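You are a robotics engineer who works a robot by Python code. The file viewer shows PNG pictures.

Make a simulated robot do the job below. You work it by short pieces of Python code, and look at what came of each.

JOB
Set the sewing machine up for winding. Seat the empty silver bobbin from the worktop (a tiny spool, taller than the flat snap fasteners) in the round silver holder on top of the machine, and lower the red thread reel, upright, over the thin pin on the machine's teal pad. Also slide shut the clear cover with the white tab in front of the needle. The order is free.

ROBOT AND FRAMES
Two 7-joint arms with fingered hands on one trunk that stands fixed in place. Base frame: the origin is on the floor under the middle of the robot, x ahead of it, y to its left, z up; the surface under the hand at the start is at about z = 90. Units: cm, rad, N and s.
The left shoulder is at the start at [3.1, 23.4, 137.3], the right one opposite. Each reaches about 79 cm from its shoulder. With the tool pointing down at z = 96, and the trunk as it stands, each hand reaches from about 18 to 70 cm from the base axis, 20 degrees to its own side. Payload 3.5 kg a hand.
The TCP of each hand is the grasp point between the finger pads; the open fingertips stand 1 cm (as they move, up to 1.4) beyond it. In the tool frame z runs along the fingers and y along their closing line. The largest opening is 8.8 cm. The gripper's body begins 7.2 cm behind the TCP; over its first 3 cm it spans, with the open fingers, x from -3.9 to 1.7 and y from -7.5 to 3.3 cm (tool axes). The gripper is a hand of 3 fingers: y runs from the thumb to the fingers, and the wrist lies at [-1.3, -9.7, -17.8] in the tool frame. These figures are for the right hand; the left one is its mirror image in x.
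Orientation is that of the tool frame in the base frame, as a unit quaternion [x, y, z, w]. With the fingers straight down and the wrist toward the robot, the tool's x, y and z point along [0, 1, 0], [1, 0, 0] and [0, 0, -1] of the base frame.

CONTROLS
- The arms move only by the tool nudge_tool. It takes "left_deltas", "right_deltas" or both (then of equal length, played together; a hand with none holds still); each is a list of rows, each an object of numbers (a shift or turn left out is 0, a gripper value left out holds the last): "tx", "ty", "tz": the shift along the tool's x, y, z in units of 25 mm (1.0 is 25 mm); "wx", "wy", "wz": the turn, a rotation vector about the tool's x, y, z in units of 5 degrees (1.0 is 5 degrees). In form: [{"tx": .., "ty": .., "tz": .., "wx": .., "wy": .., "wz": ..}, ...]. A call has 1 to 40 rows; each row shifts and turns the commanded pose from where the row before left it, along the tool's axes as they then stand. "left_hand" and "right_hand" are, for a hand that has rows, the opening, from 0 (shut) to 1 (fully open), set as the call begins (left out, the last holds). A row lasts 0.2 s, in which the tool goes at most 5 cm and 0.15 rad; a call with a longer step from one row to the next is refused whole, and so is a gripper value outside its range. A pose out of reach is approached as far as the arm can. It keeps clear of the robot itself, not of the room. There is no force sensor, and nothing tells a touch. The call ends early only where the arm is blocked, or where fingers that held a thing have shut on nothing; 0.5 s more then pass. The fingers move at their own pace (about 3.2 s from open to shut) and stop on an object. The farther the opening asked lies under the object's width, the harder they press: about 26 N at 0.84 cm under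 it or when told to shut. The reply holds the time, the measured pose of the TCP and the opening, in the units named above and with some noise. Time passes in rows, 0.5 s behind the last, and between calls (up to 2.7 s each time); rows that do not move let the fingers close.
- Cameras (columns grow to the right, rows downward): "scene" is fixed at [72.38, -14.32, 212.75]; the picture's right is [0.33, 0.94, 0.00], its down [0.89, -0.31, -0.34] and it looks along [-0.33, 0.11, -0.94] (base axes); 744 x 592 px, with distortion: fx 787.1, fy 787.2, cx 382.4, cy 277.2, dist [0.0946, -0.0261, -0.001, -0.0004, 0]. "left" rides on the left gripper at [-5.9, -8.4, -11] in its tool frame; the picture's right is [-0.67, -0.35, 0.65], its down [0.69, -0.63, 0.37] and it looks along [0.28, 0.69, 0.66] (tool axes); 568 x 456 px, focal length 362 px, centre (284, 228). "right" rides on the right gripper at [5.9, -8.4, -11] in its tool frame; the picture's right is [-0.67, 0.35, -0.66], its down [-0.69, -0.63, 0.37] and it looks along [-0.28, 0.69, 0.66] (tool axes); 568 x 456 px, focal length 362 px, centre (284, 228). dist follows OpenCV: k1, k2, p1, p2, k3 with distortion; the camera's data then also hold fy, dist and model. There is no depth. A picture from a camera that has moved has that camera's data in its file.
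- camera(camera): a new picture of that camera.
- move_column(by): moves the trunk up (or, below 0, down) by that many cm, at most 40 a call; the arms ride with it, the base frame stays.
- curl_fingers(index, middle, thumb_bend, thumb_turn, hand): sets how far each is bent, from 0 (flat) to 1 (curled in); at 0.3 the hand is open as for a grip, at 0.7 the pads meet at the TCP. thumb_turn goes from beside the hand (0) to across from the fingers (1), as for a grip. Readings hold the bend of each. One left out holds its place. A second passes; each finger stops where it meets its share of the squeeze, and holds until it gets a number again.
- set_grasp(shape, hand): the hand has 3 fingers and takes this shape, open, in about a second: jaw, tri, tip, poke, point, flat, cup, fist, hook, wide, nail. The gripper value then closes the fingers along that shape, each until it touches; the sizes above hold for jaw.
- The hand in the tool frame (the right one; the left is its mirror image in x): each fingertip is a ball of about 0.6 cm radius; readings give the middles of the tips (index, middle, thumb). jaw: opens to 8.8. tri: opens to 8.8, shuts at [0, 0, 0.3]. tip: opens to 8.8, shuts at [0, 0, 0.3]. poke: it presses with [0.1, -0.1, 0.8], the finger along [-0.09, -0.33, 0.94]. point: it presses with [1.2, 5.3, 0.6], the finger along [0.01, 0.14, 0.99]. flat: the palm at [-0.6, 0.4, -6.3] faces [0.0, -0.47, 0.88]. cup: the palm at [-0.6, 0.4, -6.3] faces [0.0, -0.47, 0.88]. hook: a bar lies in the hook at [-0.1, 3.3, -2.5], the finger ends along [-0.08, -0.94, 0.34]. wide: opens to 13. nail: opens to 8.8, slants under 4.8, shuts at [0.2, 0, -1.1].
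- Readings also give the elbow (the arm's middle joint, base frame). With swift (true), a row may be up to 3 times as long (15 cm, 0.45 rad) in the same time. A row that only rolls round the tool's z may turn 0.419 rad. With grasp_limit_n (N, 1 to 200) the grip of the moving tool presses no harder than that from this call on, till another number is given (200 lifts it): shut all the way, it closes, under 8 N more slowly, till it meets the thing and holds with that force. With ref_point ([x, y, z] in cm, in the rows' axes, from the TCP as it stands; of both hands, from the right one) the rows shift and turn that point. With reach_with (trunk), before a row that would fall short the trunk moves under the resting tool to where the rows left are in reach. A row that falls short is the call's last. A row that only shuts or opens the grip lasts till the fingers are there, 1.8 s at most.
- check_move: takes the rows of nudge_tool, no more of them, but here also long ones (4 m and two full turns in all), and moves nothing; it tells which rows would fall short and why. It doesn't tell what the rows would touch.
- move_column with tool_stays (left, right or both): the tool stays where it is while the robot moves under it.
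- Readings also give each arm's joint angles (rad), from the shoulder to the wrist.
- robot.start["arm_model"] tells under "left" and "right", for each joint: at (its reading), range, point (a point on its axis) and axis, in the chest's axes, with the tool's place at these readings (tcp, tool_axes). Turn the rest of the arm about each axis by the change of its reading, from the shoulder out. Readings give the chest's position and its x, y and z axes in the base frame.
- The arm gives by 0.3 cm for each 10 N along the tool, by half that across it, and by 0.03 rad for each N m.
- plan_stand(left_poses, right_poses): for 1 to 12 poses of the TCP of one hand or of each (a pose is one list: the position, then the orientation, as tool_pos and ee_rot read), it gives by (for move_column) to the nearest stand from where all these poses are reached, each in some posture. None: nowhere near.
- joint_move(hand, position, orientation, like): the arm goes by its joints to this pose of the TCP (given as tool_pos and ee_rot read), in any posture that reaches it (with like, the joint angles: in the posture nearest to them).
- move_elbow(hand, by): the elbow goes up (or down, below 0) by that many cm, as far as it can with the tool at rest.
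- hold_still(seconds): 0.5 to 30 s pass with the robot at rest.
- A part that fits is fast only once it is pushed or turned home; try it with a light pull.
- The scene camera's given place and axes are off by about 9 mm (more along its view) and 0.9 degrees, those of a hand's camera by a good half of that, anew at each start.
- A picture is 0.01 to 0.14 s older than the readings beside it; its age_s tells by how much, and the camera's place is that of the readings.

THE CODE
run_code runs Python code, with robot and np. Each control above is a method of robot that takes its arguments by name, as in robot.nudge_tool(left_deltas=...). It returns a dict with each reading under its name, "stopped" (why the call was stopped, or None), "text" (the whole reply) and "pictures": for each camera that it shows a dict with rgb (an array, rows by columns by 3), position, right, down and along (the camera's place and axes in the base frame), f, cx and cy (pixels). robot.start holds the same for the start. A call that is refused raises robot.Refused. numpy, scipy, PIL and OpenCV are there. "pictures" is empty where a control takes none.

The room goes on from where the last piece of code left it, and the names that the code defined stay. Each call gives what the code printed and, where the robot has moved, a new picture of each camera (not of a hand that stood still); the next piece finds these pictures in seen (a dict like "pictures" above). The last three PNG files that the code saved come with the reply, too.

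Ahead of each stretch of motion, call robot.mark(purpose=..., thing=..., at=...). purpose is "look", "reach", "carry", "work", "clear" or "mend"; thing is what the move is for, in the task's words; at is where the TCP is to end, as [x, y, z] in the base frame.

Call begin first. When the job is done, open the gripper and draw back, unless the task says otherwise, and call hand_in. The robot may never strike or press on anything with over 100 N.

Request:
begin()

```text
The code runs in /workdir/runs/start0.
time: 0.0
left_tool_pos: [50.28, 24.07, 144.84]
left_ee_rot: [0.707, 0.707, 0.001, 0.0]
left_finger_gap: 8.74
left_shape: jaw
left_bend: [0.3, 0.3, 0.3, 0.97]
left_fingertips: [[-0.51, 4.96, 0.16], [0.93, 4.99, 0.34], [-0.01, -5.04, 0.06]]
left_joint angles: [1.593, 1.131, -0.749, 1.592, 2.1, -2.161, 1.504]
left_elbow: [25.02, 42.45, 145.99]
right_tool_pos: [46.99, -24.44, 138.75]
right_ee_rot: [0.708, 0.707, 0.0, -0.001]
right_finger_gap: 8.76
right_shape: jaw
right_bend: [0.3, 0.3, 0.3, 0.97]
right_fingertips: [[0.53, 4.85, 0.24], [-0.92, 5.02, 0.35], [0.02, -4.99, 0.1]]
right_joint angles: [1.443, 1.271, -0.763, 1.881, 2.04, -2.0, 1.567]
right_elbow: [21.7, -46.62, 144.05]
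trunk travel left (down, up): [-42.6, 2.8]
chest position: [-2.54, 0.05, 135.19]
chest axes: [[1.0, -0.0004, -0.0051], [0.0004, 1.0, 0.0001], [0.0051, -0.0001, 1.0]]
at 0 s; pictures: scene, right, left
```

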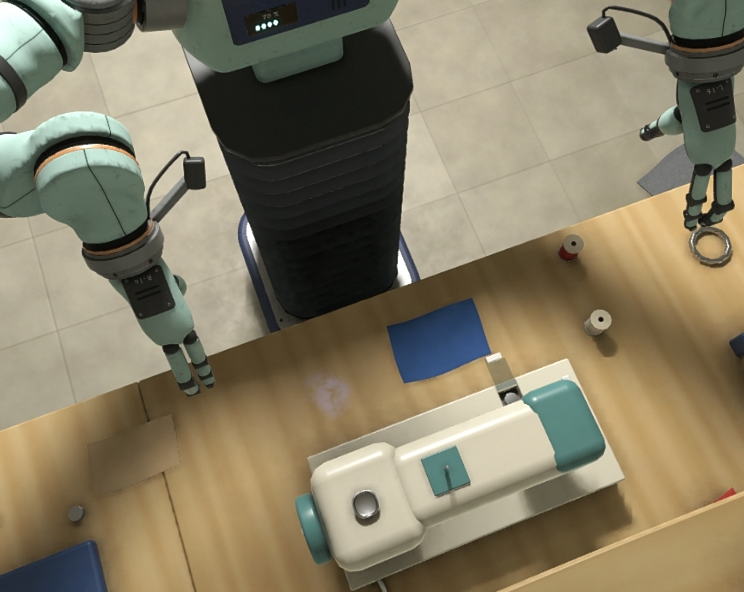

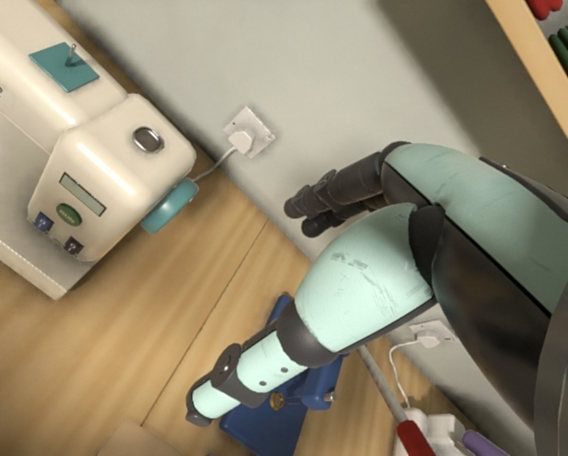

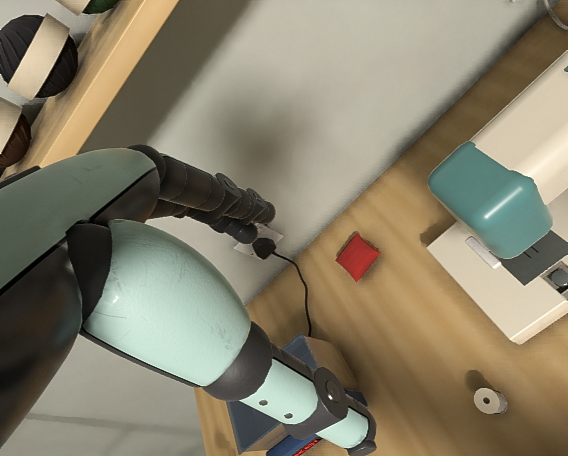

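```python
import numpy as np, cv2
from PIL import Image
S=robot.start
print(S.keys())
for k,p in S['pictures'].items():
    print(k,{a:(b if a!='rgb' else b.shape) for a,b in p.items()})
print(S['arm_model'])
def crop(p,x0,y0,x1,y1,s,name):
    im=p['rgb'] if isinstance(p,dict) else p
    c=cv2.resize(np.ascontiguousarray(im[y0:y1,x0:x1]),None,fx=s,fy=s,interpolation=cv2.INTER_CUBIC)
    Image.fromarray(c).save(name)
sc=S['pictures']['scene']
crop(sc,0,0,744,592,2,'a.png')
crop(sc,280,320,640,592,4,'b.png')
crop(sc,0,400,240,592,5,'c.png')
```

```text
dict_keys(['stopped', 'text', 'time', 'left_tool_pos', 'left_ee_rot', 'left_finger_gap', 'left_shape', 'left_bend', 'left_fingertips', 'left_joint angles', 'left_elbow', 'right_tool_pos', 'right_ee_rot', 'right_finger_gap', 'right_shape', 'right_bend', 'right_fingertips', 'right_joint angles', 'right_elbow', 'trunk travel left (down, up)', 'chest position', 'chest axes', 'pictures', 'arm_model'])
scene {'position': array([ 72.38, -14.32, 212.75]), 'right': array([0.3301, 0.944 , 0.    ]), 'down': array([ 0.8862, -0.3099, -0.3444]), 'along': array([-0.3251,  0.1137, -0.9388]), 'f': 787.1, 'cx': 382.4, 'cy': 277.2, 'fy': 787.2, 'dist': array([ 0.0946, -0.0261, -0.001 , -0.0004,  0.    ]), 'model': 'radial', 'age_s': 0.03, 'rgb': (592, 744, 3)}
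right {'position': array([ 38.72, -18.49, 149.62]), 'right': array([ 0.3469, -0.6708,  0.6556]), 'down': array([-0.6306, -0.6842, -0.3663]), 'along': array([ 0.6942, -0.2863, -0.6603]), 'f': 362.0, 'cx': 284.0, 'cy': 228.0, 'age_s': 0.043, 'rgb': (456, 568, 3)}
left {'position': array([ 41.92,  18.04, 155.77]), 'right': array([-0.349 , -0.6712, -0.654 ]), 'down': array([-0.6306,  0.6844, -0.366 ]), 'along': array([ 0.6933,  0.2846, -0.6621]), 'f': 362.0, 'cx': 284.0, 'cy': 228.0, 'age_s': 0.025, 'rgb': (456, 568, 3)}
{'left': {'at': [1.59349, 1.13132, -0.7491, 1.59174, 2.10033, -2.16142, 1.50482], 'range': [[-1.15192, 2.96706], [-0.40143, 2.56563], [-2.56563, 2.56563], [0.03491, 2.51327], [-2.86234, 2.86234], [-2.86234, 2.86234], [-3.00197, 3.00197]], 'point': [[3.69, 17.32, 0.12], [5.68, 23.45, 2.07], [11.76, 29.79, 4.18], [27.35, 42.67, 10.79], [33.63, 38.5, 16.72], [42.79, 25.43, 27.82], [46.12, 25.43, 23.45]], 'axis': [[0.0007, -0.9554, -0.2954], [-0.0248, -0.2953, 0.9551], [-0.6732, -0.7014, -0.2344], [0.5581, -0.274, -0.7832], [-0.4709, 0.6726, -0.5708], [-0.9902, -0.0575, -0.127], [-0.6071, 0.0005, 0.7946]], 'slides': [False, False, False, False, False, False, False], 'tcp': [52.59, 24.15, 10.1], 'tool_axes': [[-0.0003, 1.0, -0.0009], [1.0, 0.0003, 0.0066], [0.0066, -0.0009, -1.0]]}, 'right': {'at': [1.44391, 1.27008, -0.76306, 1.88164, 2.04116, -2.00015, 1.56643], 'range': [[-1.15192, 2.96706], [-0.40143, 2.56563], [-2.56563, 2.56563], [0.03491, 2.51327], [-2.86234, 2.86234], [-2.86234, 2.86234], [-3.00197, 3.00197]], 'point': [[3.69, -17.29, 0.12], [5.66, -23.51, 1.79], [10.72, -30.82, 3.39], [24.43, -46.25, 8.56], [30.69, -40.8, 13.37], [39.5, -25.56, 21.61], [42.84, -25.56, 17.24]], 'axis': [[-0.0007, -0.9553, 0.2956], [-0.1244, -0.2932, -0.9479], [0.5603, -0.8092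, 0.1768], [-0.5059, -0.1653, 0.8466], [0.4531, 0.7843, 0.4238], [0.9917, -0.0045, 0.1282], [0.6071, -0.0002, -0.7947]], 'slides': [False, False, False, False, False, False, False], 'tcp': [49.31, -24.29, 3.89], 'tool_axes': [[0.0007, 1.0, 0.0002], [1.0, -0.0007, 0.0066], [0.0066, 0.0002, -1.0]]}}
at 0 s; pictures: a.png, b.png, c.png
```

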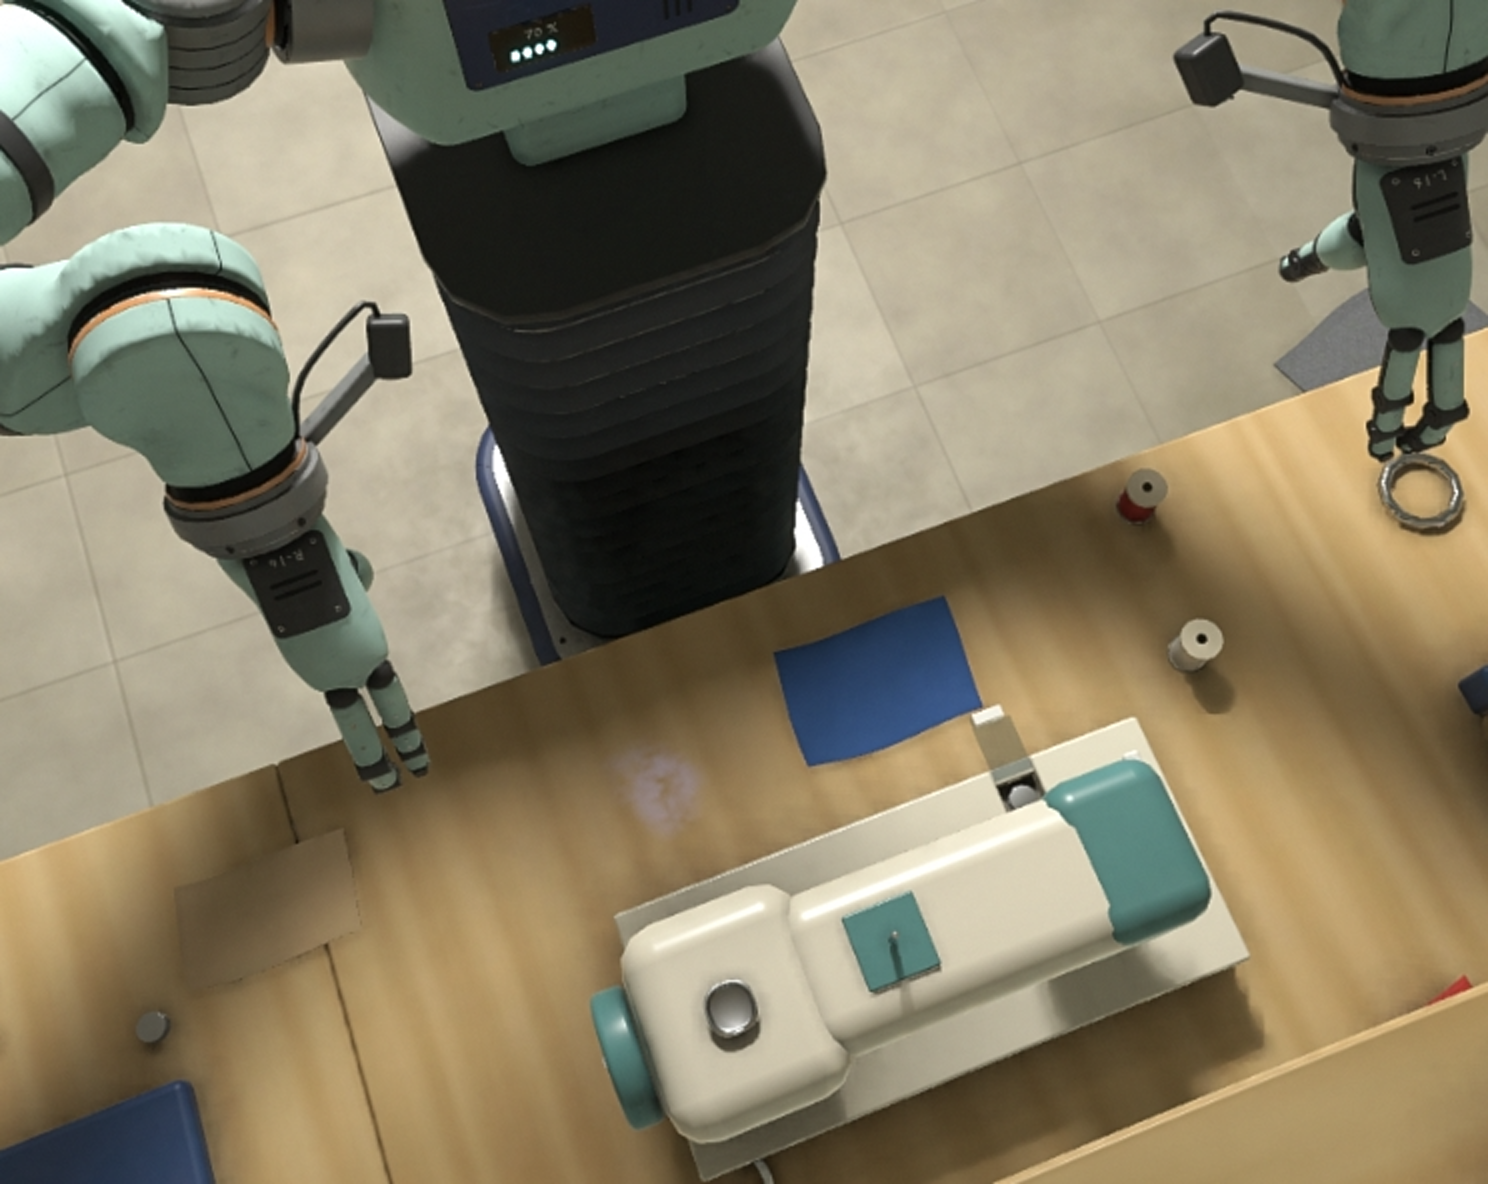

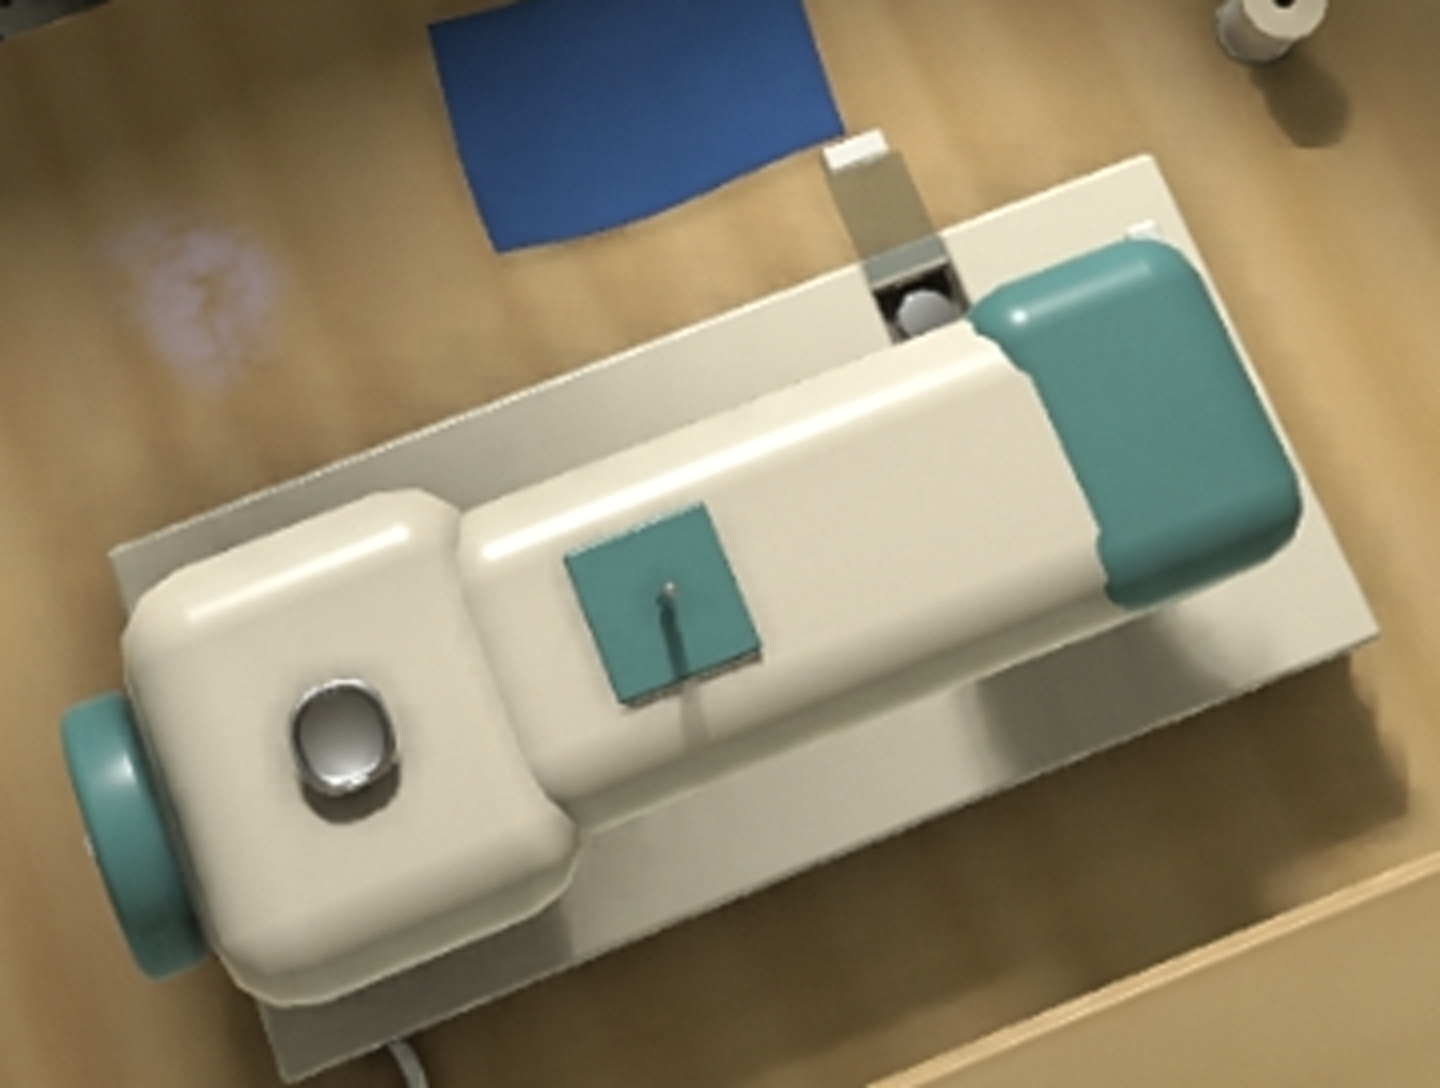

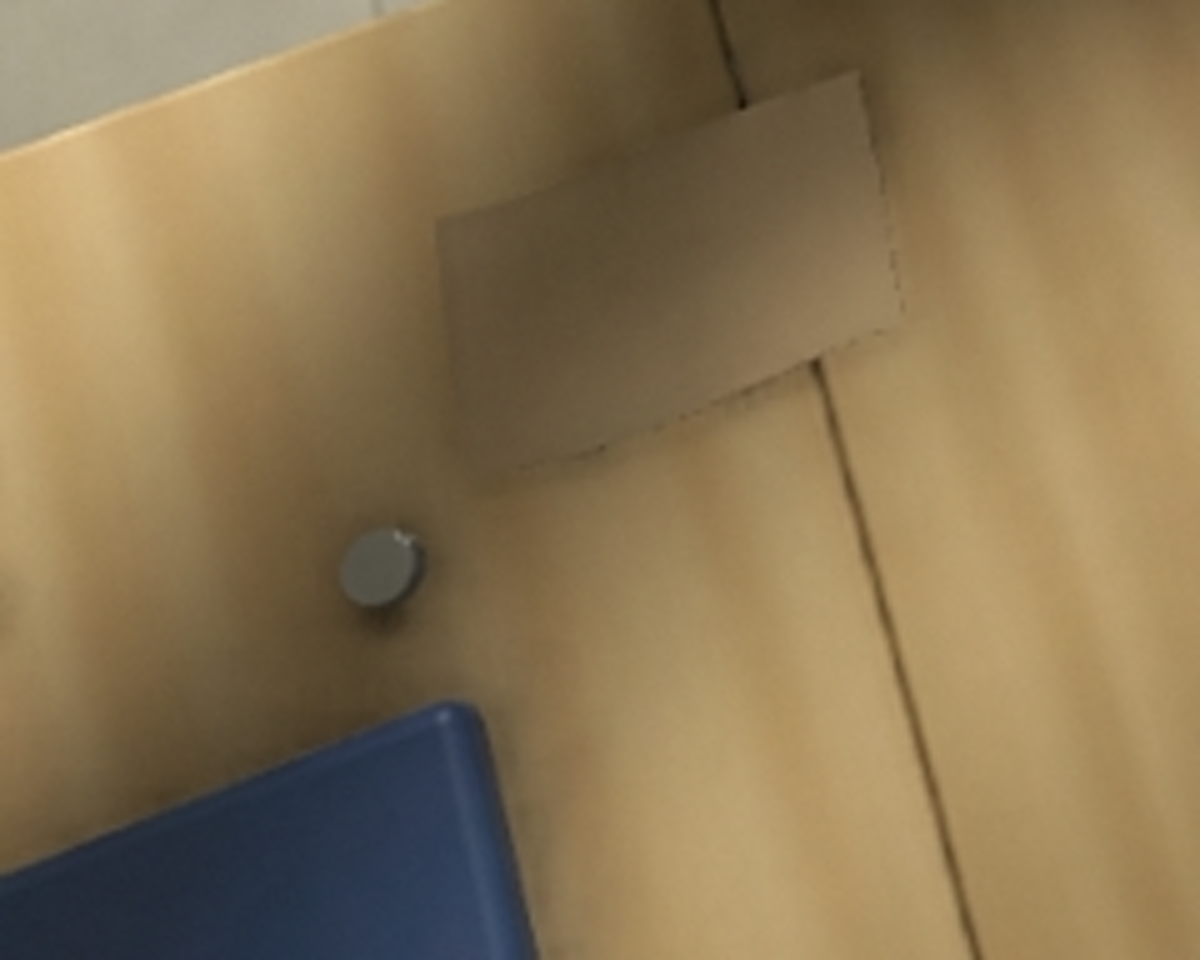

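```python
from scipy.spatial.transform import Rotation as Rot
np.set_printoptions(precision=2,suppress=True,linewidth=150)
def ray(p,u,v):
    if 'dist' in p:
        K=np.array([[p['f'],0,p['cx']],[0,p['fy'],p['cy']],[0,0,1.]])
        x,y=cv2.undistortPoints(np.array([[[u,v]]],float),K,np.array(p['dist']))[0,0]
    else: x,y=(u-p['cx'])/p['f'],(v-p['cy'])/p['f']
    d=x*np.array(p['right'])+y*np.array(p['down'])+np.array(p['along'])
    return np.array(p['position'],float),d/np.linalg.norm(d)
def onz(p,u,v,z):
    o,d=ray(p,u,v); return o+d*(z-o[2])/d[2]
def proj(p,X):
    X=np.atleast_2d(np.array(X,float))-np.array(p['position'])
    x=X@p['right']/(X@p['along']); y=X@p['down']/(X@p['along'])
    if 'dist' in p:
        k1,k2,p1,p2,k3=p['dist']; r2=x*x+y*y; k=1+k1*r2+k2*r2**2+k3*r2**3
        x,y=x*k+2*p1*x*y+p2*(r2+2*x*x), y*k+p1*(r2+2*y*y)+2*p2*x*y
    return np.squeeze(np.stack([x*p['f']+p['cx'],y*p.get('fy',p['f'])+p['cy']],-1))
def tri(obs):
    A=np.zeros((3,3));b=np.zeros(3);rs=[]
    for p,u,v in obs:
        o,d=ray(p,u,v);M=np.eye(3)-np.outer(d,d);A+=M;b+=M@o;rs.append((o,M))
    X=np.linalg.solve(A,b)
    return X,np.array([np.linalg.norm(M@(X-o)) for o,M in rs])
L0=S['pictures']['left'];R0=S['pictures']['right']
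print('bobbin',onz(sc,76,513.5,91))
print('red top',onz(sc,573,244,95), 'bottom',onz(sc,568,253,90))
print('white top',tri([(sc,600.5,319),(L0,487,400)]))
print('holder',tri([(sc,366,504),(R0,148,138)]))
print('pin top',tri([(sc,447.3,467.3),(R0,73,44)]))
print('tab',onz(sc,493.5,357,98))
crop(R0,0,0,240,310,4,'a.png')
crop(L0,400,120,568,456,4,'b.png')
crop(sc,530,210,650,360,8,'c.png')
```

```text
bobbin [ 50.13 -53.84  91.  ]
red top [36.37 30.78 95.  ] bottom [36.05 31.25 90.  ]
white top (array([ 50.68,  28.13, 100.68]), array([0.65, 0.65]))
holder (array([ 65.32, -13.65, 119.55]), array([0.17, 0.17]))
pin top (array([ 64.83,  -3.96, 122.11]), array([0.01, 0.01]))
tab [50.11 11.05 98.  ]
at 0 s; pictures: a.png, b.png, c.png
```

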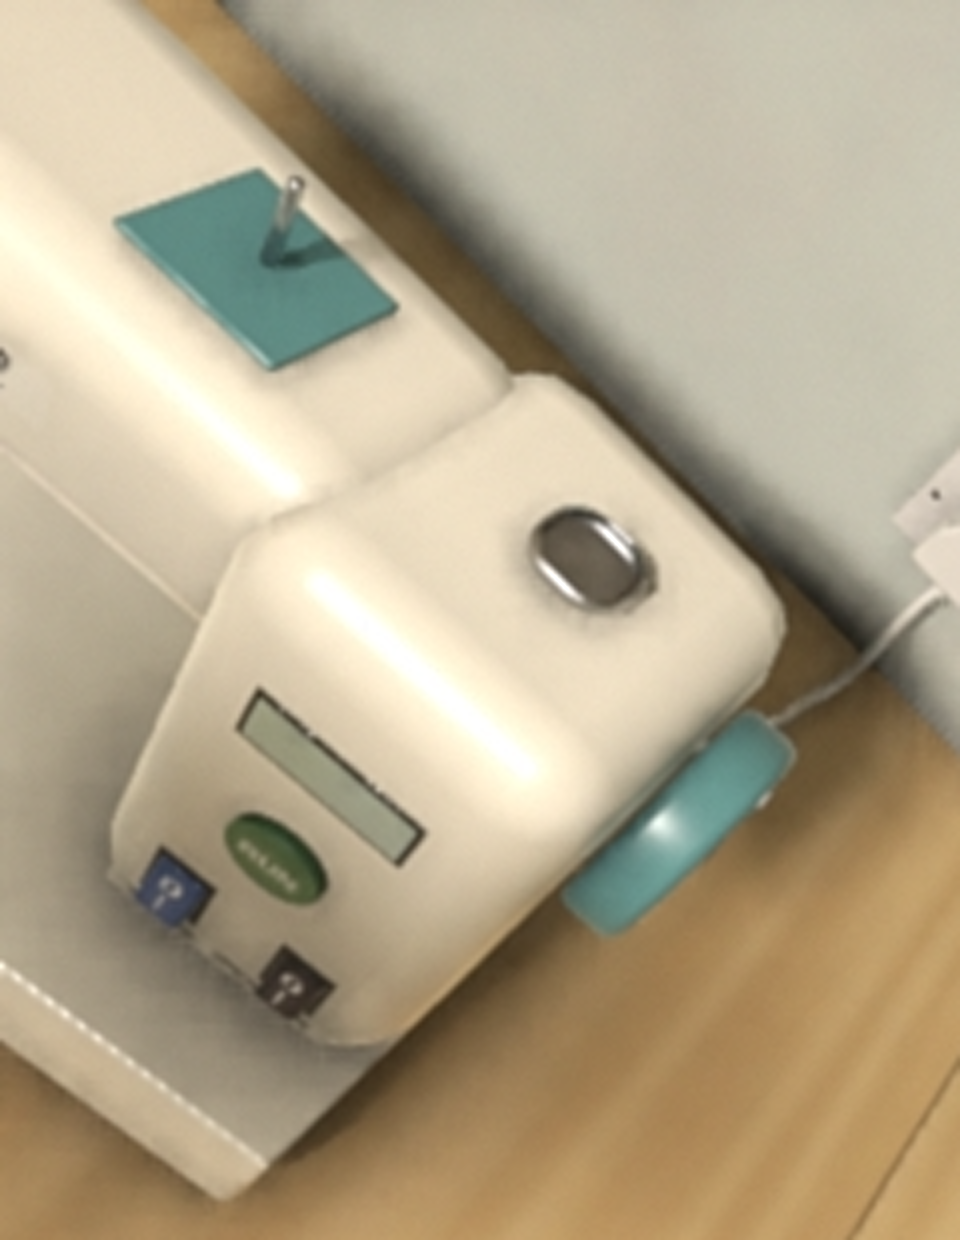

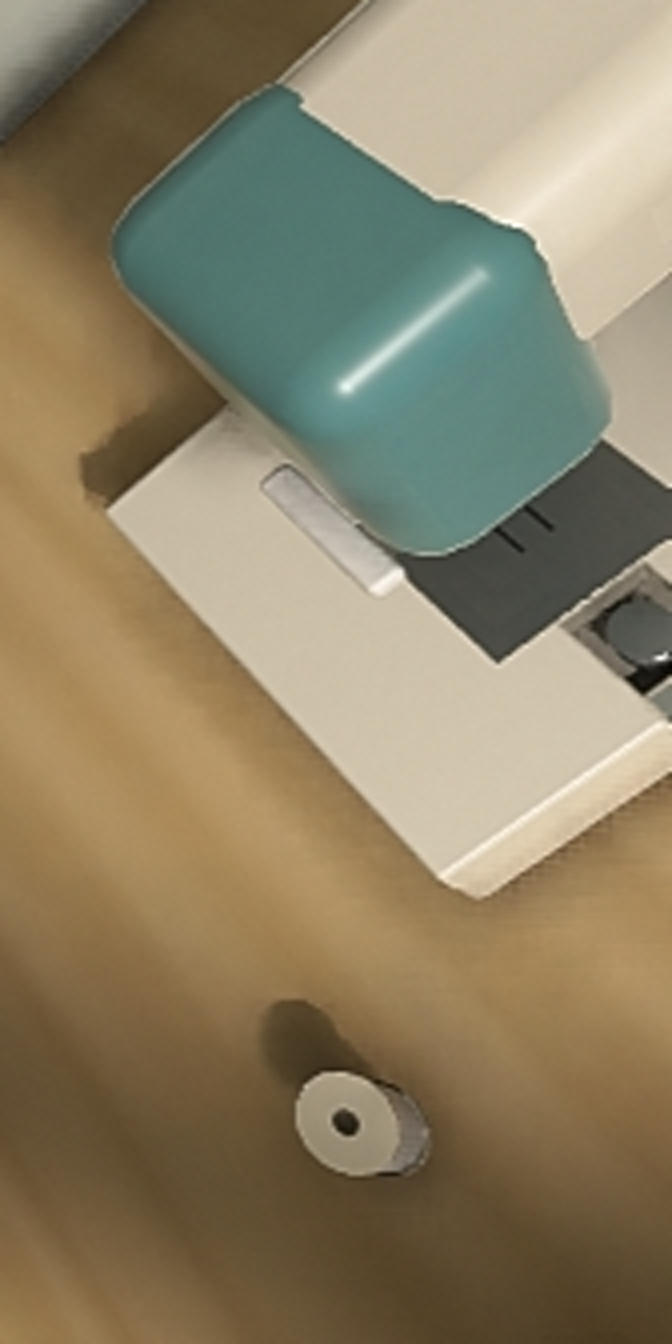

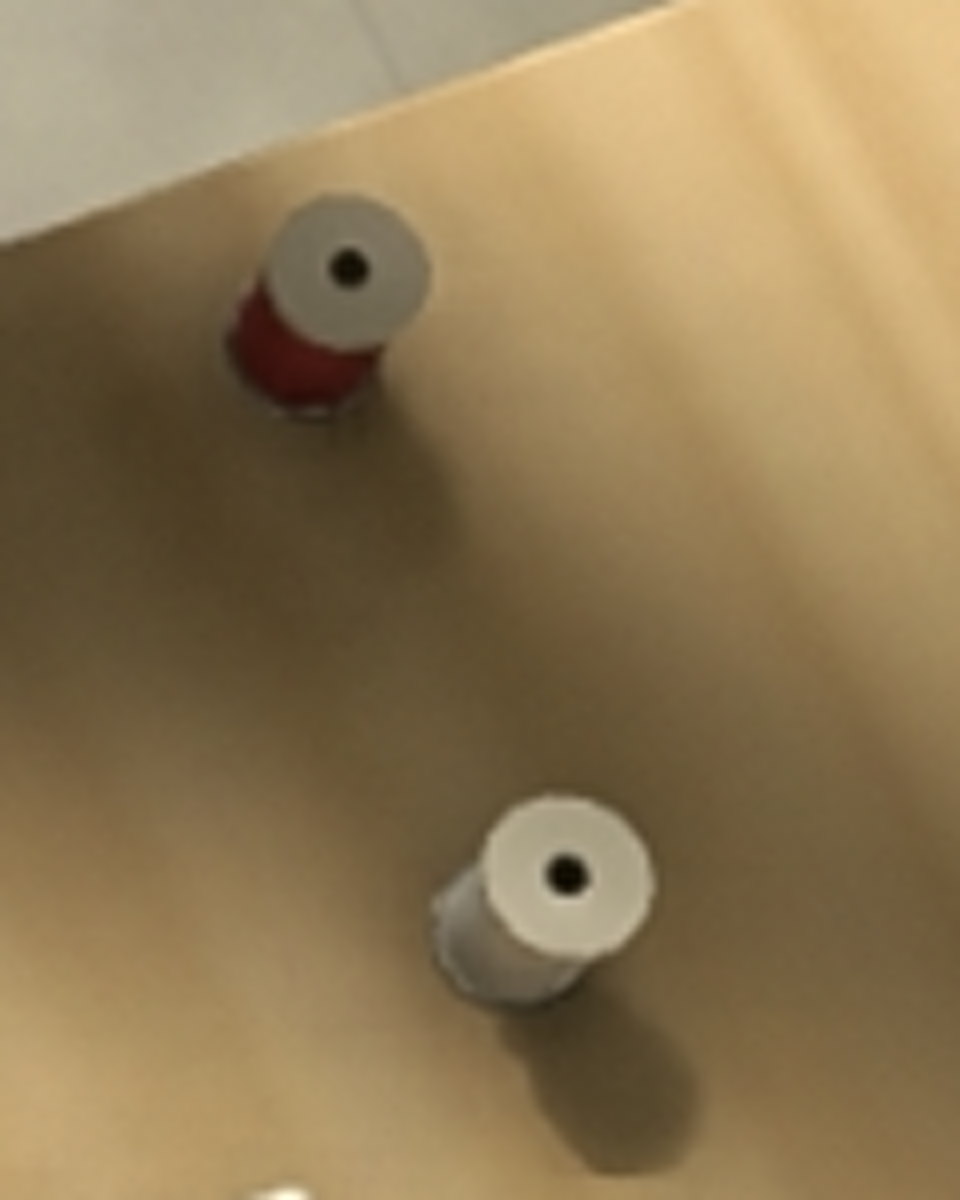

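```python
def plane(p,a,b):
    o,d1=ray(p,*a);_,d2=ray(p,*b);n=np.cross(d1,d2);return o,n/np.linalg.norm(n)
def hit(p,uv,pl):
    o,d=ray(p,*uv);return o+d*((pl[0]-o)@pl[1])/(d@pl[1])
pl=plane(sc,(512,591),(743,492))
print('shelf',hit(L0,(125,0),pl),hit(L0,(25,165),pl),hit(R0,(522,0),pl),hit(R0,(567,80),pl))
print('bed corners',tri([(sc,567.5,358.7),(L0,510.5,339.5)]),tri([(sc,624.5,478),(L0,427,247.5)]),tri([(sc,307.3,458),(R0,66.5,290.5)]))
print('table edge',onz(sc,0,431,90),onz(sc,300,323,90),onz(sc,640,201,90))
for uv in [(222,425),(285,294),(290,455),(330,398),(360,346),(405,425),(425,455)]:
    print(uv,onz(R0,*uv,91),onz(R0,*uv,105),onz(R0,*uv,120))
print('press corner',onz(sc,94,541,92),onz(sc,0,576,92))
print(proj(R0,[50,-54,91]))
crop(R0,180,270,568,456,3,'a.png')
def Rd(yaw,tx=0,ty=0):
    return Rot.from_euler('z',yaw,degrees=True)*Rot.from_matrix(np.array([[0,1,0],[1,0,0],[0,0,-1.]]))*Rot.from_euler('XY',[tx,ty],degrees=True)
for yaw in [0,-20,-40]:
    print(yaw,robot.plan_stand(left_poses=[[36,31,93,*Rd(yaw).as_quat()],[65,-4,130,*Rd(yaw).as_quat()],[65,-4,122,*Rd(yaw).as_quat()],[53,11,95,*Rd(yaw).as_quat()]])['text'])
for yaw in [-40,-20,0,20]:
    print(yaw,robot.plan_stand(right_poses=[[50,-54,91,*Rd(yaw).as_quat()],[65,-14,120,*Rd(yaw).as_quat()]])['text'])
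```

```text
shelf [ 75.46  22.04 151.88] [ 74.75  38.18 151.7 ] [ 77.84 -27.28 149.66] [ 78.21 -35.63 149.68]
bed corners (array([ 54.65,  21.04, 100.62]), array([0.61, 0.61])) (array([ 72.3 ,  21.11, 100.75]), array([0.25, 0.25])) (array([ 55.35, -19.01, 100.44]), array([0.46, 0.46]))
table edge [ 34.22 -62.43  90.  ] [ 32.94 -14.7   90.  ] [31.33 46.55 90.  ]
(222, 425) [ 56.31 -51.29  91.  ] [ 52.11 -43.45 105.  ] [ 47.61 -35.06 120.  ]
(285, 294) [ 85.61 -51.86  91.  ] [ 74.41 -43.89 105.  ] [ 62.41 -35.35 120.  ]
(290, 455) [ 59.03 -66.93  91.  ] [ 54.18 -55.36 105.  ] [ 48.98 -42.97 120.  ]
(330, 398) [ 73.32 -72.71  91.  ] [ 65.06 -59.76 105.  ] [ 56.2  -45.89 120.  ]
(360, 346) [ 89.98 -77.85  91.  ] [ 77.74 -63.67 105.  ] [ 64.62 -48.48 120.  ]
(405, 425) [ 81.46 -99.29  91.  ] [ 71.25 -79.99 105.  ] [ 60.32 -59.32 120.  ]
(425, 455) [  78.8 -108.7   91. ] [ 69.23 -87.15 105.  ] [ 58.97 -64.07 120.  ]
press corner [ 54.89 -51.85  92.  ] [ 54.94 -64.81  92.  ]
[215.7  474.78]
0 by: None
-20 by: None
-40 by: None
-40 by: -10.0
-20 by: -20.0
0 by: -20.0
20 by: -20.0
at 0 s; pictures: scene, a.png
```

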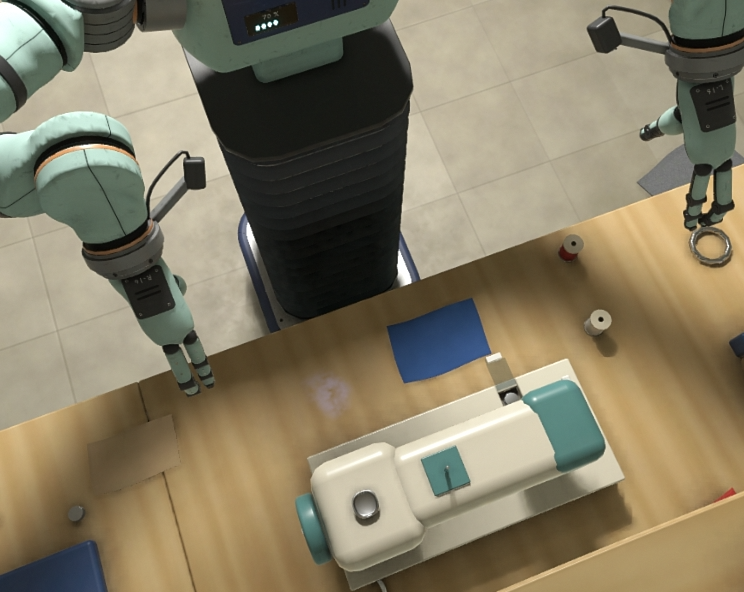

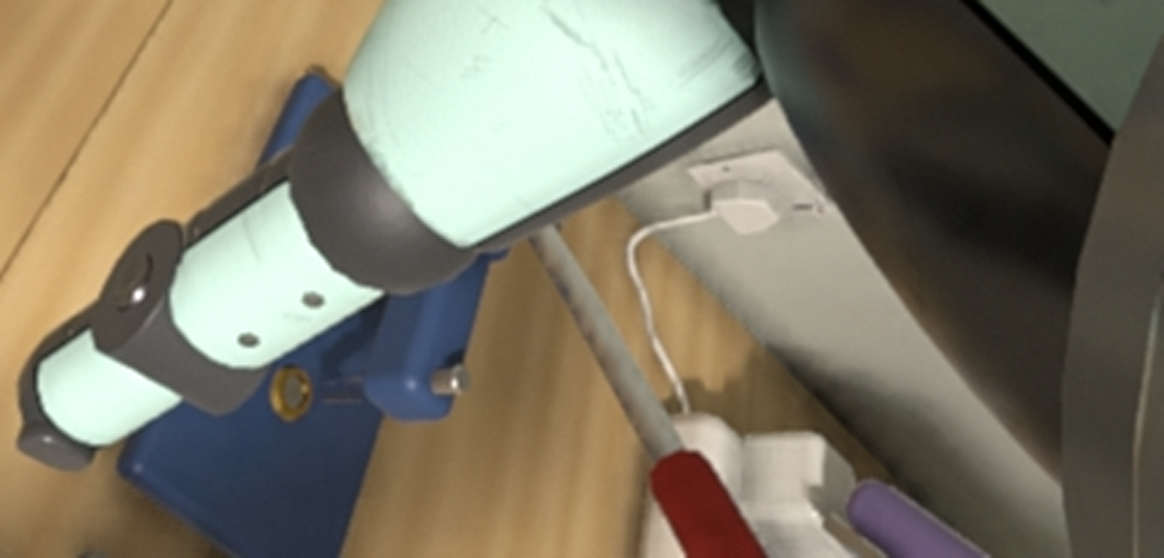

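```python
from scipy.optimize import least_squares
AM=S['arm_model']
def fk(h,q,st=S,dz=0):
    m=AM[h];R=np.eye(3);t=np.zeros(3);pts=[]
    for i in range(7):
        p=np.array(m['point'][i]);a=np.array(m['axis'][i])
        pts.append(R@p+t)
        Ri=Rot.from_rotvec(a/np.linalg.norm(a)*(q[i]-m['at'][i])).as_matrix()
        t=R@(p-Ri@p)+t;R=R@Ri
    C=np.array(st['chest axes']).T;c=np.array(st['chest position'])+[0,0,dz]
    return C@(R@np.array(m['tcp'])+t)+c, C@R@np.array(m['tool_axes']).T, np.array(pts)@C.T+c
print(fk('left',S['left_joint angles']))
def ik(h,P,Rr,dz=0,q0=None,st=S):
    rg=np.array(AM[h]['range']);q0=np.array(st[h+'_joint angles']) if q0 is None else q0
    def f(q):
        p,R,_=fk(h,q,st,dz)
        return np.r_[p-P,20*(Rot.from_matrix(R)*Rr.inv()).as_rotvec(),0.05*(q-q0)]
    r=least_squares(f,np.clip(q0,rg[:,0]+.06,rg[:,1]-.06),bounds=(rg[:,0]+.05,rg[:,1]-.05))
    return r.x,np.linalg.norm(r.fun[:6])
for dz in [0,-10,-20]:
  for nm,h,P,yaws in [('reel','left',[37,31,93],[-20,0,20]),('pin','left',[65,-4,127],[0,-30,-50]),('tab','left',[54,11,96],[-30,0]),('bob','right',[51,-52,91],[-40,-20,0]),('hold','right',[65,-14,120],[0,20])]:
    for y in yaws:
        q,e=ik(h,np.array(P),Rd(y),dz);print(dz,nm,y,q,round(e,2),fk(h,q,S,dz)[2][3])
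```

```text
(array([ 50.12,  24.16, 145.  ]), array([[ 0.,  1.,  0.],
       [ 1., -0., -0.],
       [-0.,  0., -1.]]), array([[  1.16,  17.37, 135.29],
       [  3.16,  23.5 , 137.23],
       [  9.26,  29.83, 139.31],
       [ 24.89,  42.7 , 145.83],
       [ 31.2 ,  38.53, 151.73],
       [ 40.41,  25.45, 162.77],
       [ 43.72,  25.45, 158.39]]))
0 reel -20 [ 0.24  1.22 -0.88  1.94  0.72 -0.69  0.89] 0.0 [  8.22  51.3  123.88]
0 reel 0 [ 0.32  1.2  -1.    2.01  0.51 -0.99  1.55] 0.0 [  9.68  50.87 123.77]
0 reel 20 [ 0.44  1.16 -1.13  2.03  0.58 -1.36  2.05] 0.0 [ 12.25  49.78 123.31]
0 pin 0 [ 1.77  0.06 -1.16  0.35  1.55 -1.41  1.1 ] 0.0 [ 30.92  12.02 141.16]
0 pin -30 [ 1.7   0.14 -0.99  0.4   1.68 -1.29  0.42] 0.0 [ 32.06  15.09 140.48]
0 pin -50 [ 1.77  0.12 -1.35  0.2   2.34 -1.25 -0.15] 0.88 [ 31.57  13.75 141.11]
0 tab -30 [ 0.87  0.63 -1.11  1.35  1.04 -0.89  0.7 ] 0.0 [ 25.98  36.01 120.94]
0 tab 0 [ 0.94  0.57 -1.22  1.4   0.82 -1.23  1.58] 0.0 [ 27.26  34.06 121.52]
0 bob -40 [ 0.65  1.03 -1.07  1.05  0.89 -0.83  1.51] 0.0 [ 18.03 -46.64 123.41]
0 bob -20 [ 0.61  1.06 -1.02  1.01  1.09 -0.56  0.87] 0.0 [ 16.9  -47.41 123.49]
0 bob 0 [ 0.52  0.97 -0.7   0.86  1.62 -0.61 -0.14] 0.0 [ 16.25 -46.39 121.04]
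0 hold 0 [ 1.37  0.63 -1.03  1.12  1.38 -1.44  1.19] 0.0 [ 32.08 -31.89 134.65]
0 hold 20 [ 1.32  0.64 -0.93  1.07  1.51 -1.32  0.67] 0.0 [ 31.72 -32.75 133.61]
-10 reel -20 [ 0.39  1.48 -0.87  2.18  0.94 -0.78  0.99] 0.0 [  8.78  53.32 122.  ]
-10 reel 0 [ 0.43  1.42 -0.92  2.26  0.8  -1.13  1.57] 0.0 [  9.91  52.86 120.71]
-10 reel 20 [ 0.52  1.33 -1.    2.28  0.88 -1.53  2.06] 0.0 [ 12.22  51.79 119.02]
-10 pin 0 [ 1.99  0.06 -1.48  0.2   2.01 -1.44  0.99] 1.29 [ 29.06  10.34 136.24]
-10 pin -30 [ 1.95  0.14 -1.43  0.2   2.26 -1.34  0.33] 1.2 [ 30.08  12.63 136.23]
-10 pin -50 [ 1.92  0.18 -1.44  0.2   2.5  -1.36 -0.07] 2.26 [ 30.65  13.98 135.97]
-10 tab -30 [ 0.95  0.72 -0.98  1.57  1.21 -1.17  0.8 ] 0.0 [ 26.8   38.08 114.42]
-10 tab 0 [ 1.03  0.67 -1.11  1.61  1.06 -1.5   1.61] 0.0 [ 28.38  36.11 115.55]
-10 bob -40 [ 0.69  1.24 -0.99  1.35  1.07 -1.06  1.54] 0.0 [ 16.08 -49.97 118.97]
-10 bob -20 [ 0.63  1.28 -0.93  1.32  1.2  -0.79  0.98] 0.0 [ 14.64 -50.7  119.08]
-10 bob 0 [ 0.52  1.22 -0.7   1.2   1.57 -0.77  0.2 ] 0.0 [ 13.88 -50.39 116.85]
-10 hold 0 [ 1.53  0.64 -0.97  1.04  1.55 -1.62  1.16] 0.0 [ 32.38 -30.66 129.85]
-10 hold 20 [ 1.49  0.65 -0.86  0.98  1.65 -1.53  0.69] 0.0 [ 32.26 -31.39 128.81]
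-20 reel -20 [ 0.75  1.73 -1.03  2.32  1.26 -0.79  0.96] 0.0 [  8.11  53.23 120.92]
-20 reel 0 [ 0.71  1.66 -0.95  2.4   1.14 -1.16  1.56] 0.0 [  9.45  53.21 119.02]
-20 reel 20 [ 0.73  1.52 -0.91  2.43  1.25 -1.63  2.06] 0.0 [ 12.15  52.61 116.03]
-20 pin 0 [ 2.13  0.13 -1.53  0.2   2.13 -1.5   0.98] 3.73 [ 27.62  10.99 130.57]
-20 pin -30 [ 2.09  0.2  -1.49  0.2   2.38 -1.4   0.36] 3.65 [ 28.57  13.15 130.56]
-20 pin -50 [ 2.06  0.24 -1.45  0.2   2.56 -1.42 -0.01] 4.65 [ 29.16  14.43 130.31]
-20 tab -30 [ 1.06  0.77 -0.85  1.66  1.42 -1.43  0.88] 0.0 [ 28.1   38.52 108.27]
-20 tab 0 [ 1.17  0.74 -1.    1.71  1.31 -1.72  1.65] 0.0 [ 29.62  36.7  110.23]
-20 bob -40 [ 0.79  1.4  -0.93  1.5   1.29 -1.25  1.52] 0.0 [ 14.91 -51.37 114.16]
-20 bob -20 [ 0.71  1.44 -0.86  1.47  1.41 -0.99  0.98] 0.0 [ 13.34 -52.02 114.28]
-20 bob 0 [ 0.57  1.38 -0.61  1.35  1.68 -0.97  0.33] 0.0 [ 12.76 -51.98 111.71]
-20 hold 0 [ 1.75  0.58 -0.94  0.77  1.68 -1.75  1.06] 0.0 [ 31.94 -27.02 125.89]
-20 hold 20 [ 1.72  0.58 -0.84  0.7   1.78 -1.68  0.61] 0.0 [ 32.03 -27.47 125.33]
at 0 s; pictures: none, as the robot has not moved
```

```python
CMD={h:(np.array(S[h+'_tool_pos'],float),Rot.from_quat(S[h+'_ee_rot'])) for h in('left','right')}
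LAST={'r':S}
def pose(r,h): return np.array(r[h+'_tool_pos'],float),Rot.from_quat(r[h+'_ee_rot'])
def mkrows(h,P,R=None,via=(),step=3.5,rstep=0.11,nmin=2):
    P0,R0_=CMD[h];R=R0_ if R is None else R
    cps=np.array([P0,*via,P],float);u=np.linspace(0,1,200)
    from math import comb
    k=len(cps)-1
    cur=sum(comb(k,i)*(u**i*(1-u)**(k-i))[:,None]*cps[i] for i in range(k+1))
    s=np.r_[0,np.cumsum(np.linalg.norm(np.diff(cur,axis=0),axis=1))]
    rv=(R0_.inv()*R).as_rotvec()
    n=max(nmin,int(np.ceil(1.3*max(s[-1]/step,np.linalg.norm(rv)/rstep))))
    tt=(np.arange(n)+.5)/n;w=np.minimum(1,np.minimum(tt,1-tt)/0.25+0.1);fr=np.cumsum(w)/w.sum()
    rows=[];p,r=P0,R0_
    for f in fr:
        pn=np.array([np.interp(f*s[-1],s,cur[:,j]) for j in range(3)]) if s[-1]>1e-9 else P0
        rn=R0_*Rot.from_rotvec(rv*f)
        d=r.inv().apply(pn-p)/2.5;wv=np.degrees((r.inv()*rn).as_rotvec())/5
        rows.append(dict(zip(['tx','ty','tz','wx','wy','wz'],map(float,np.r_[d,wv]))));p,r=pn,rn
    return rows,(np.array(P,float),R)
def go(h,P,R=None,via=(),grip=None,step=3.5,rstep=0.11,nmin=2,check=False,**kw):
    rows,end=mkrows(h,P,R,via,step,rstep,nmin)
    if check:
        print(robot.check_move(**{h+'_deltas':rows})['text']);return
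    a={h+'_deltas':rows,**kw}
    if grip is not None:a[h+'_hand']=grip
    r=robot.nudge_tool(**a);CMD[h]=end;LAST['r']=r
    p,q=pose(r,h)
    print(len(rows),'rows; stopped',r['stopped'],'pos',p,'err',p-end[0],'rot err',np.degrees((q*end[1].inv()).as_rotvec()),'gap',r[h+'_finger_gap'],'tips',r.get(h+'_fingertips'),'q',r.get(h+'_joint angles'))
    return r
go('right',[48.5,-48,105],Rd(-20),via=[[45,-38,122]],check=True)
robot.mark(purpose='reach',thing='empty silver bobbin',at=[48.5,-48,105])
r1=go('right',[48.5,-48,105],Rd(-20),via=[[45,-38,122]],grip=0.5)
print(r1['text'],r1['pictures'].keys())
```

```text
every row is in reach
right fingertips at the last pose, as now bent (base frame): [[53.2, -49.1, 104.9], [52.8, -50.5, 104.8], [43.7, -46.2, 105.0]]
16 rows; stopped None pos [ 48.44 -47.95 105.1 ] err [-0.06  0.05  0.1 ] rot err [ 0.1  -0.35  0.21] gap 4.37 tips [[0.56, 2.83, 0.3], [-0.84, 2.79, 0.32], [0.07, -2.9, 0.16]] q [0.508, 1.374, -0.747, 1.634, 1.15, -1.004, 1.206]
time: 4.2
left_tool_pos: [50.35, 24.08, 144.72]
left_ee_rot: [0.707, 0.707, 0.0, -0.001]
left_finger_gap: 8.74
left_shape: jaw
left_bend: [0.3, 0.3, 0.3, 0.97]
left_fingertips: [[-0.51, 4.96, 0.16], [0.93, 4.99, 0.34], [-0.01, -5.04, 0.06]]
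left_joint angles: [1.593, 1.129, -0.75, 1.588, 2.1, -2.161, 1.503]
left_elbow: [25.02, 42.45, 145.99]
right_tool_pos: [48.44, -47.95, 105.1]
right_ee_rot: [0.818, 0.575, 0.003, 0.001]
right_finger_gap: 4.37
right_shape: jaw
right_bend: [0.5, 0.5, 0.5, 1.0]
right_fingertips: [[0.56, 2.83, 0.3], [-0.84, 2.79, 0.32], [0.07, -2.9, 0.16]]
right_joint angles: [0.508, 1.374, -0.747, 1.634, 1.15, -1.004, 1.206]
right_elbow: [11.69, -52.23, 130.81]
right joints allow a turn about the tool's z of: [1.396, -1.745]
trunk travel left (down, up): [-42.6, 2.8]
chest position: [-2.62, -0.1, 135.26]
chest axes: [[1.0, 0.0, -0.0048], [0.0, 1.0, 0.0007], [0.0048, -0.0007, 1.0]] dict_keys([])
at 4 s; pictures: scene, right
```

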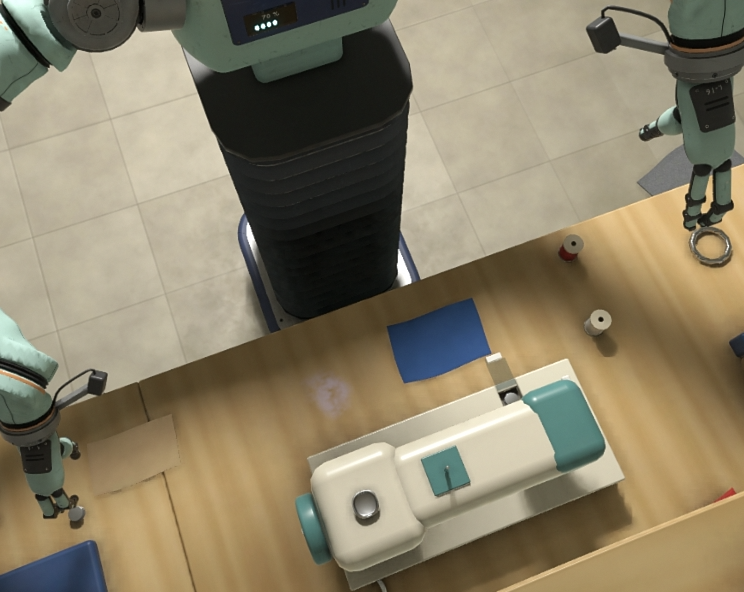

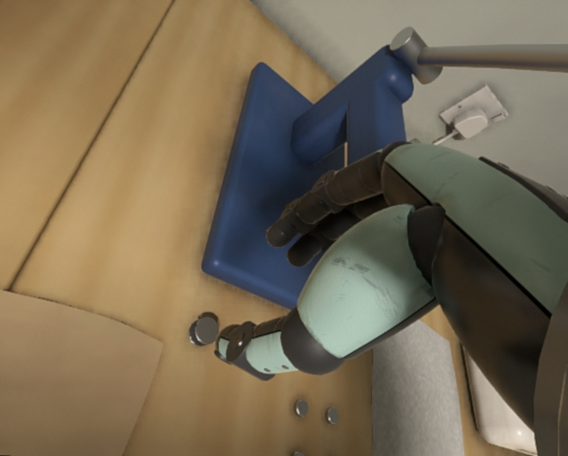

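```python
def snap(c,n=4):
    ps=[];rs=[]
    for i in range(n):
        r=robot.camera(camera=c);ps.append(r['pictures'][c]);rs.append(r)
    p=dict(ps[-1]);p['rgb']=np.mean([q['rgb'] for q in ps],0).round().astype(np.uint8)
    for k in('position','right','down','along'):p[k]=np.mean([q[k] for q in ps],0)
    p['rs']=rs
    return p
R1=snap('right');sc1=seen['scene']
for r in R1['rs']:print(r['text'][:300],r['pictures']['right']['position'],r['pictures']['right']['along']*100)
print(seen['right']['position'],seen['right']['along']*100)
crop(R1,160,290,360,450,6,'a.png')
crop(sc1,0,420,120,560,8,'b.png')
print(onz(R1,206,330,91.1),onz(R1,199,335,90))
print('press corner',tri([(R0,222,425),(R1,206,265)]),tri([(R0,285,296),(R1,260,66)]))
print('seam/cloth',tri([(R0,141,426),(R1,10,290)]),onz(sc,148.5,421,90),onz(sc,163,472,90))
```

```text
taken [ 42.57 -39.65 116.06] [ 55.89 -50.3  -65.94]
taken [ 42.57 -39.65 116.06] [ 55.89 -50.3  -65.94]
taken [ 42.57 -39.65 116.06] [ 55.89 -50.3  -65.94]
taken [ 42.57 -39.65 116.06] [ 55.89 -50.3  -65.94]
[ 42.57 -39.65 116.06] [ 55.89 -50.3  -65.94]
[ 51.   -52.44  91.1 ] [ 50.82 -52.51  90.  ]
press corner (array([ 56.42, -51.48,  90.52]), array([0.07, 0.07])) (array([ 84.77, -51.66,  91.46]), array([0.13, 0.13]))
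seam/cloth (array([ 50.18, -39.89,  89.02]), array([0.02, 0.02])) [ 40.27 -41.28  90.  ] [ 48.48 -40.96  90.  ]
at 4 s; pictures: a.png, b.png
```

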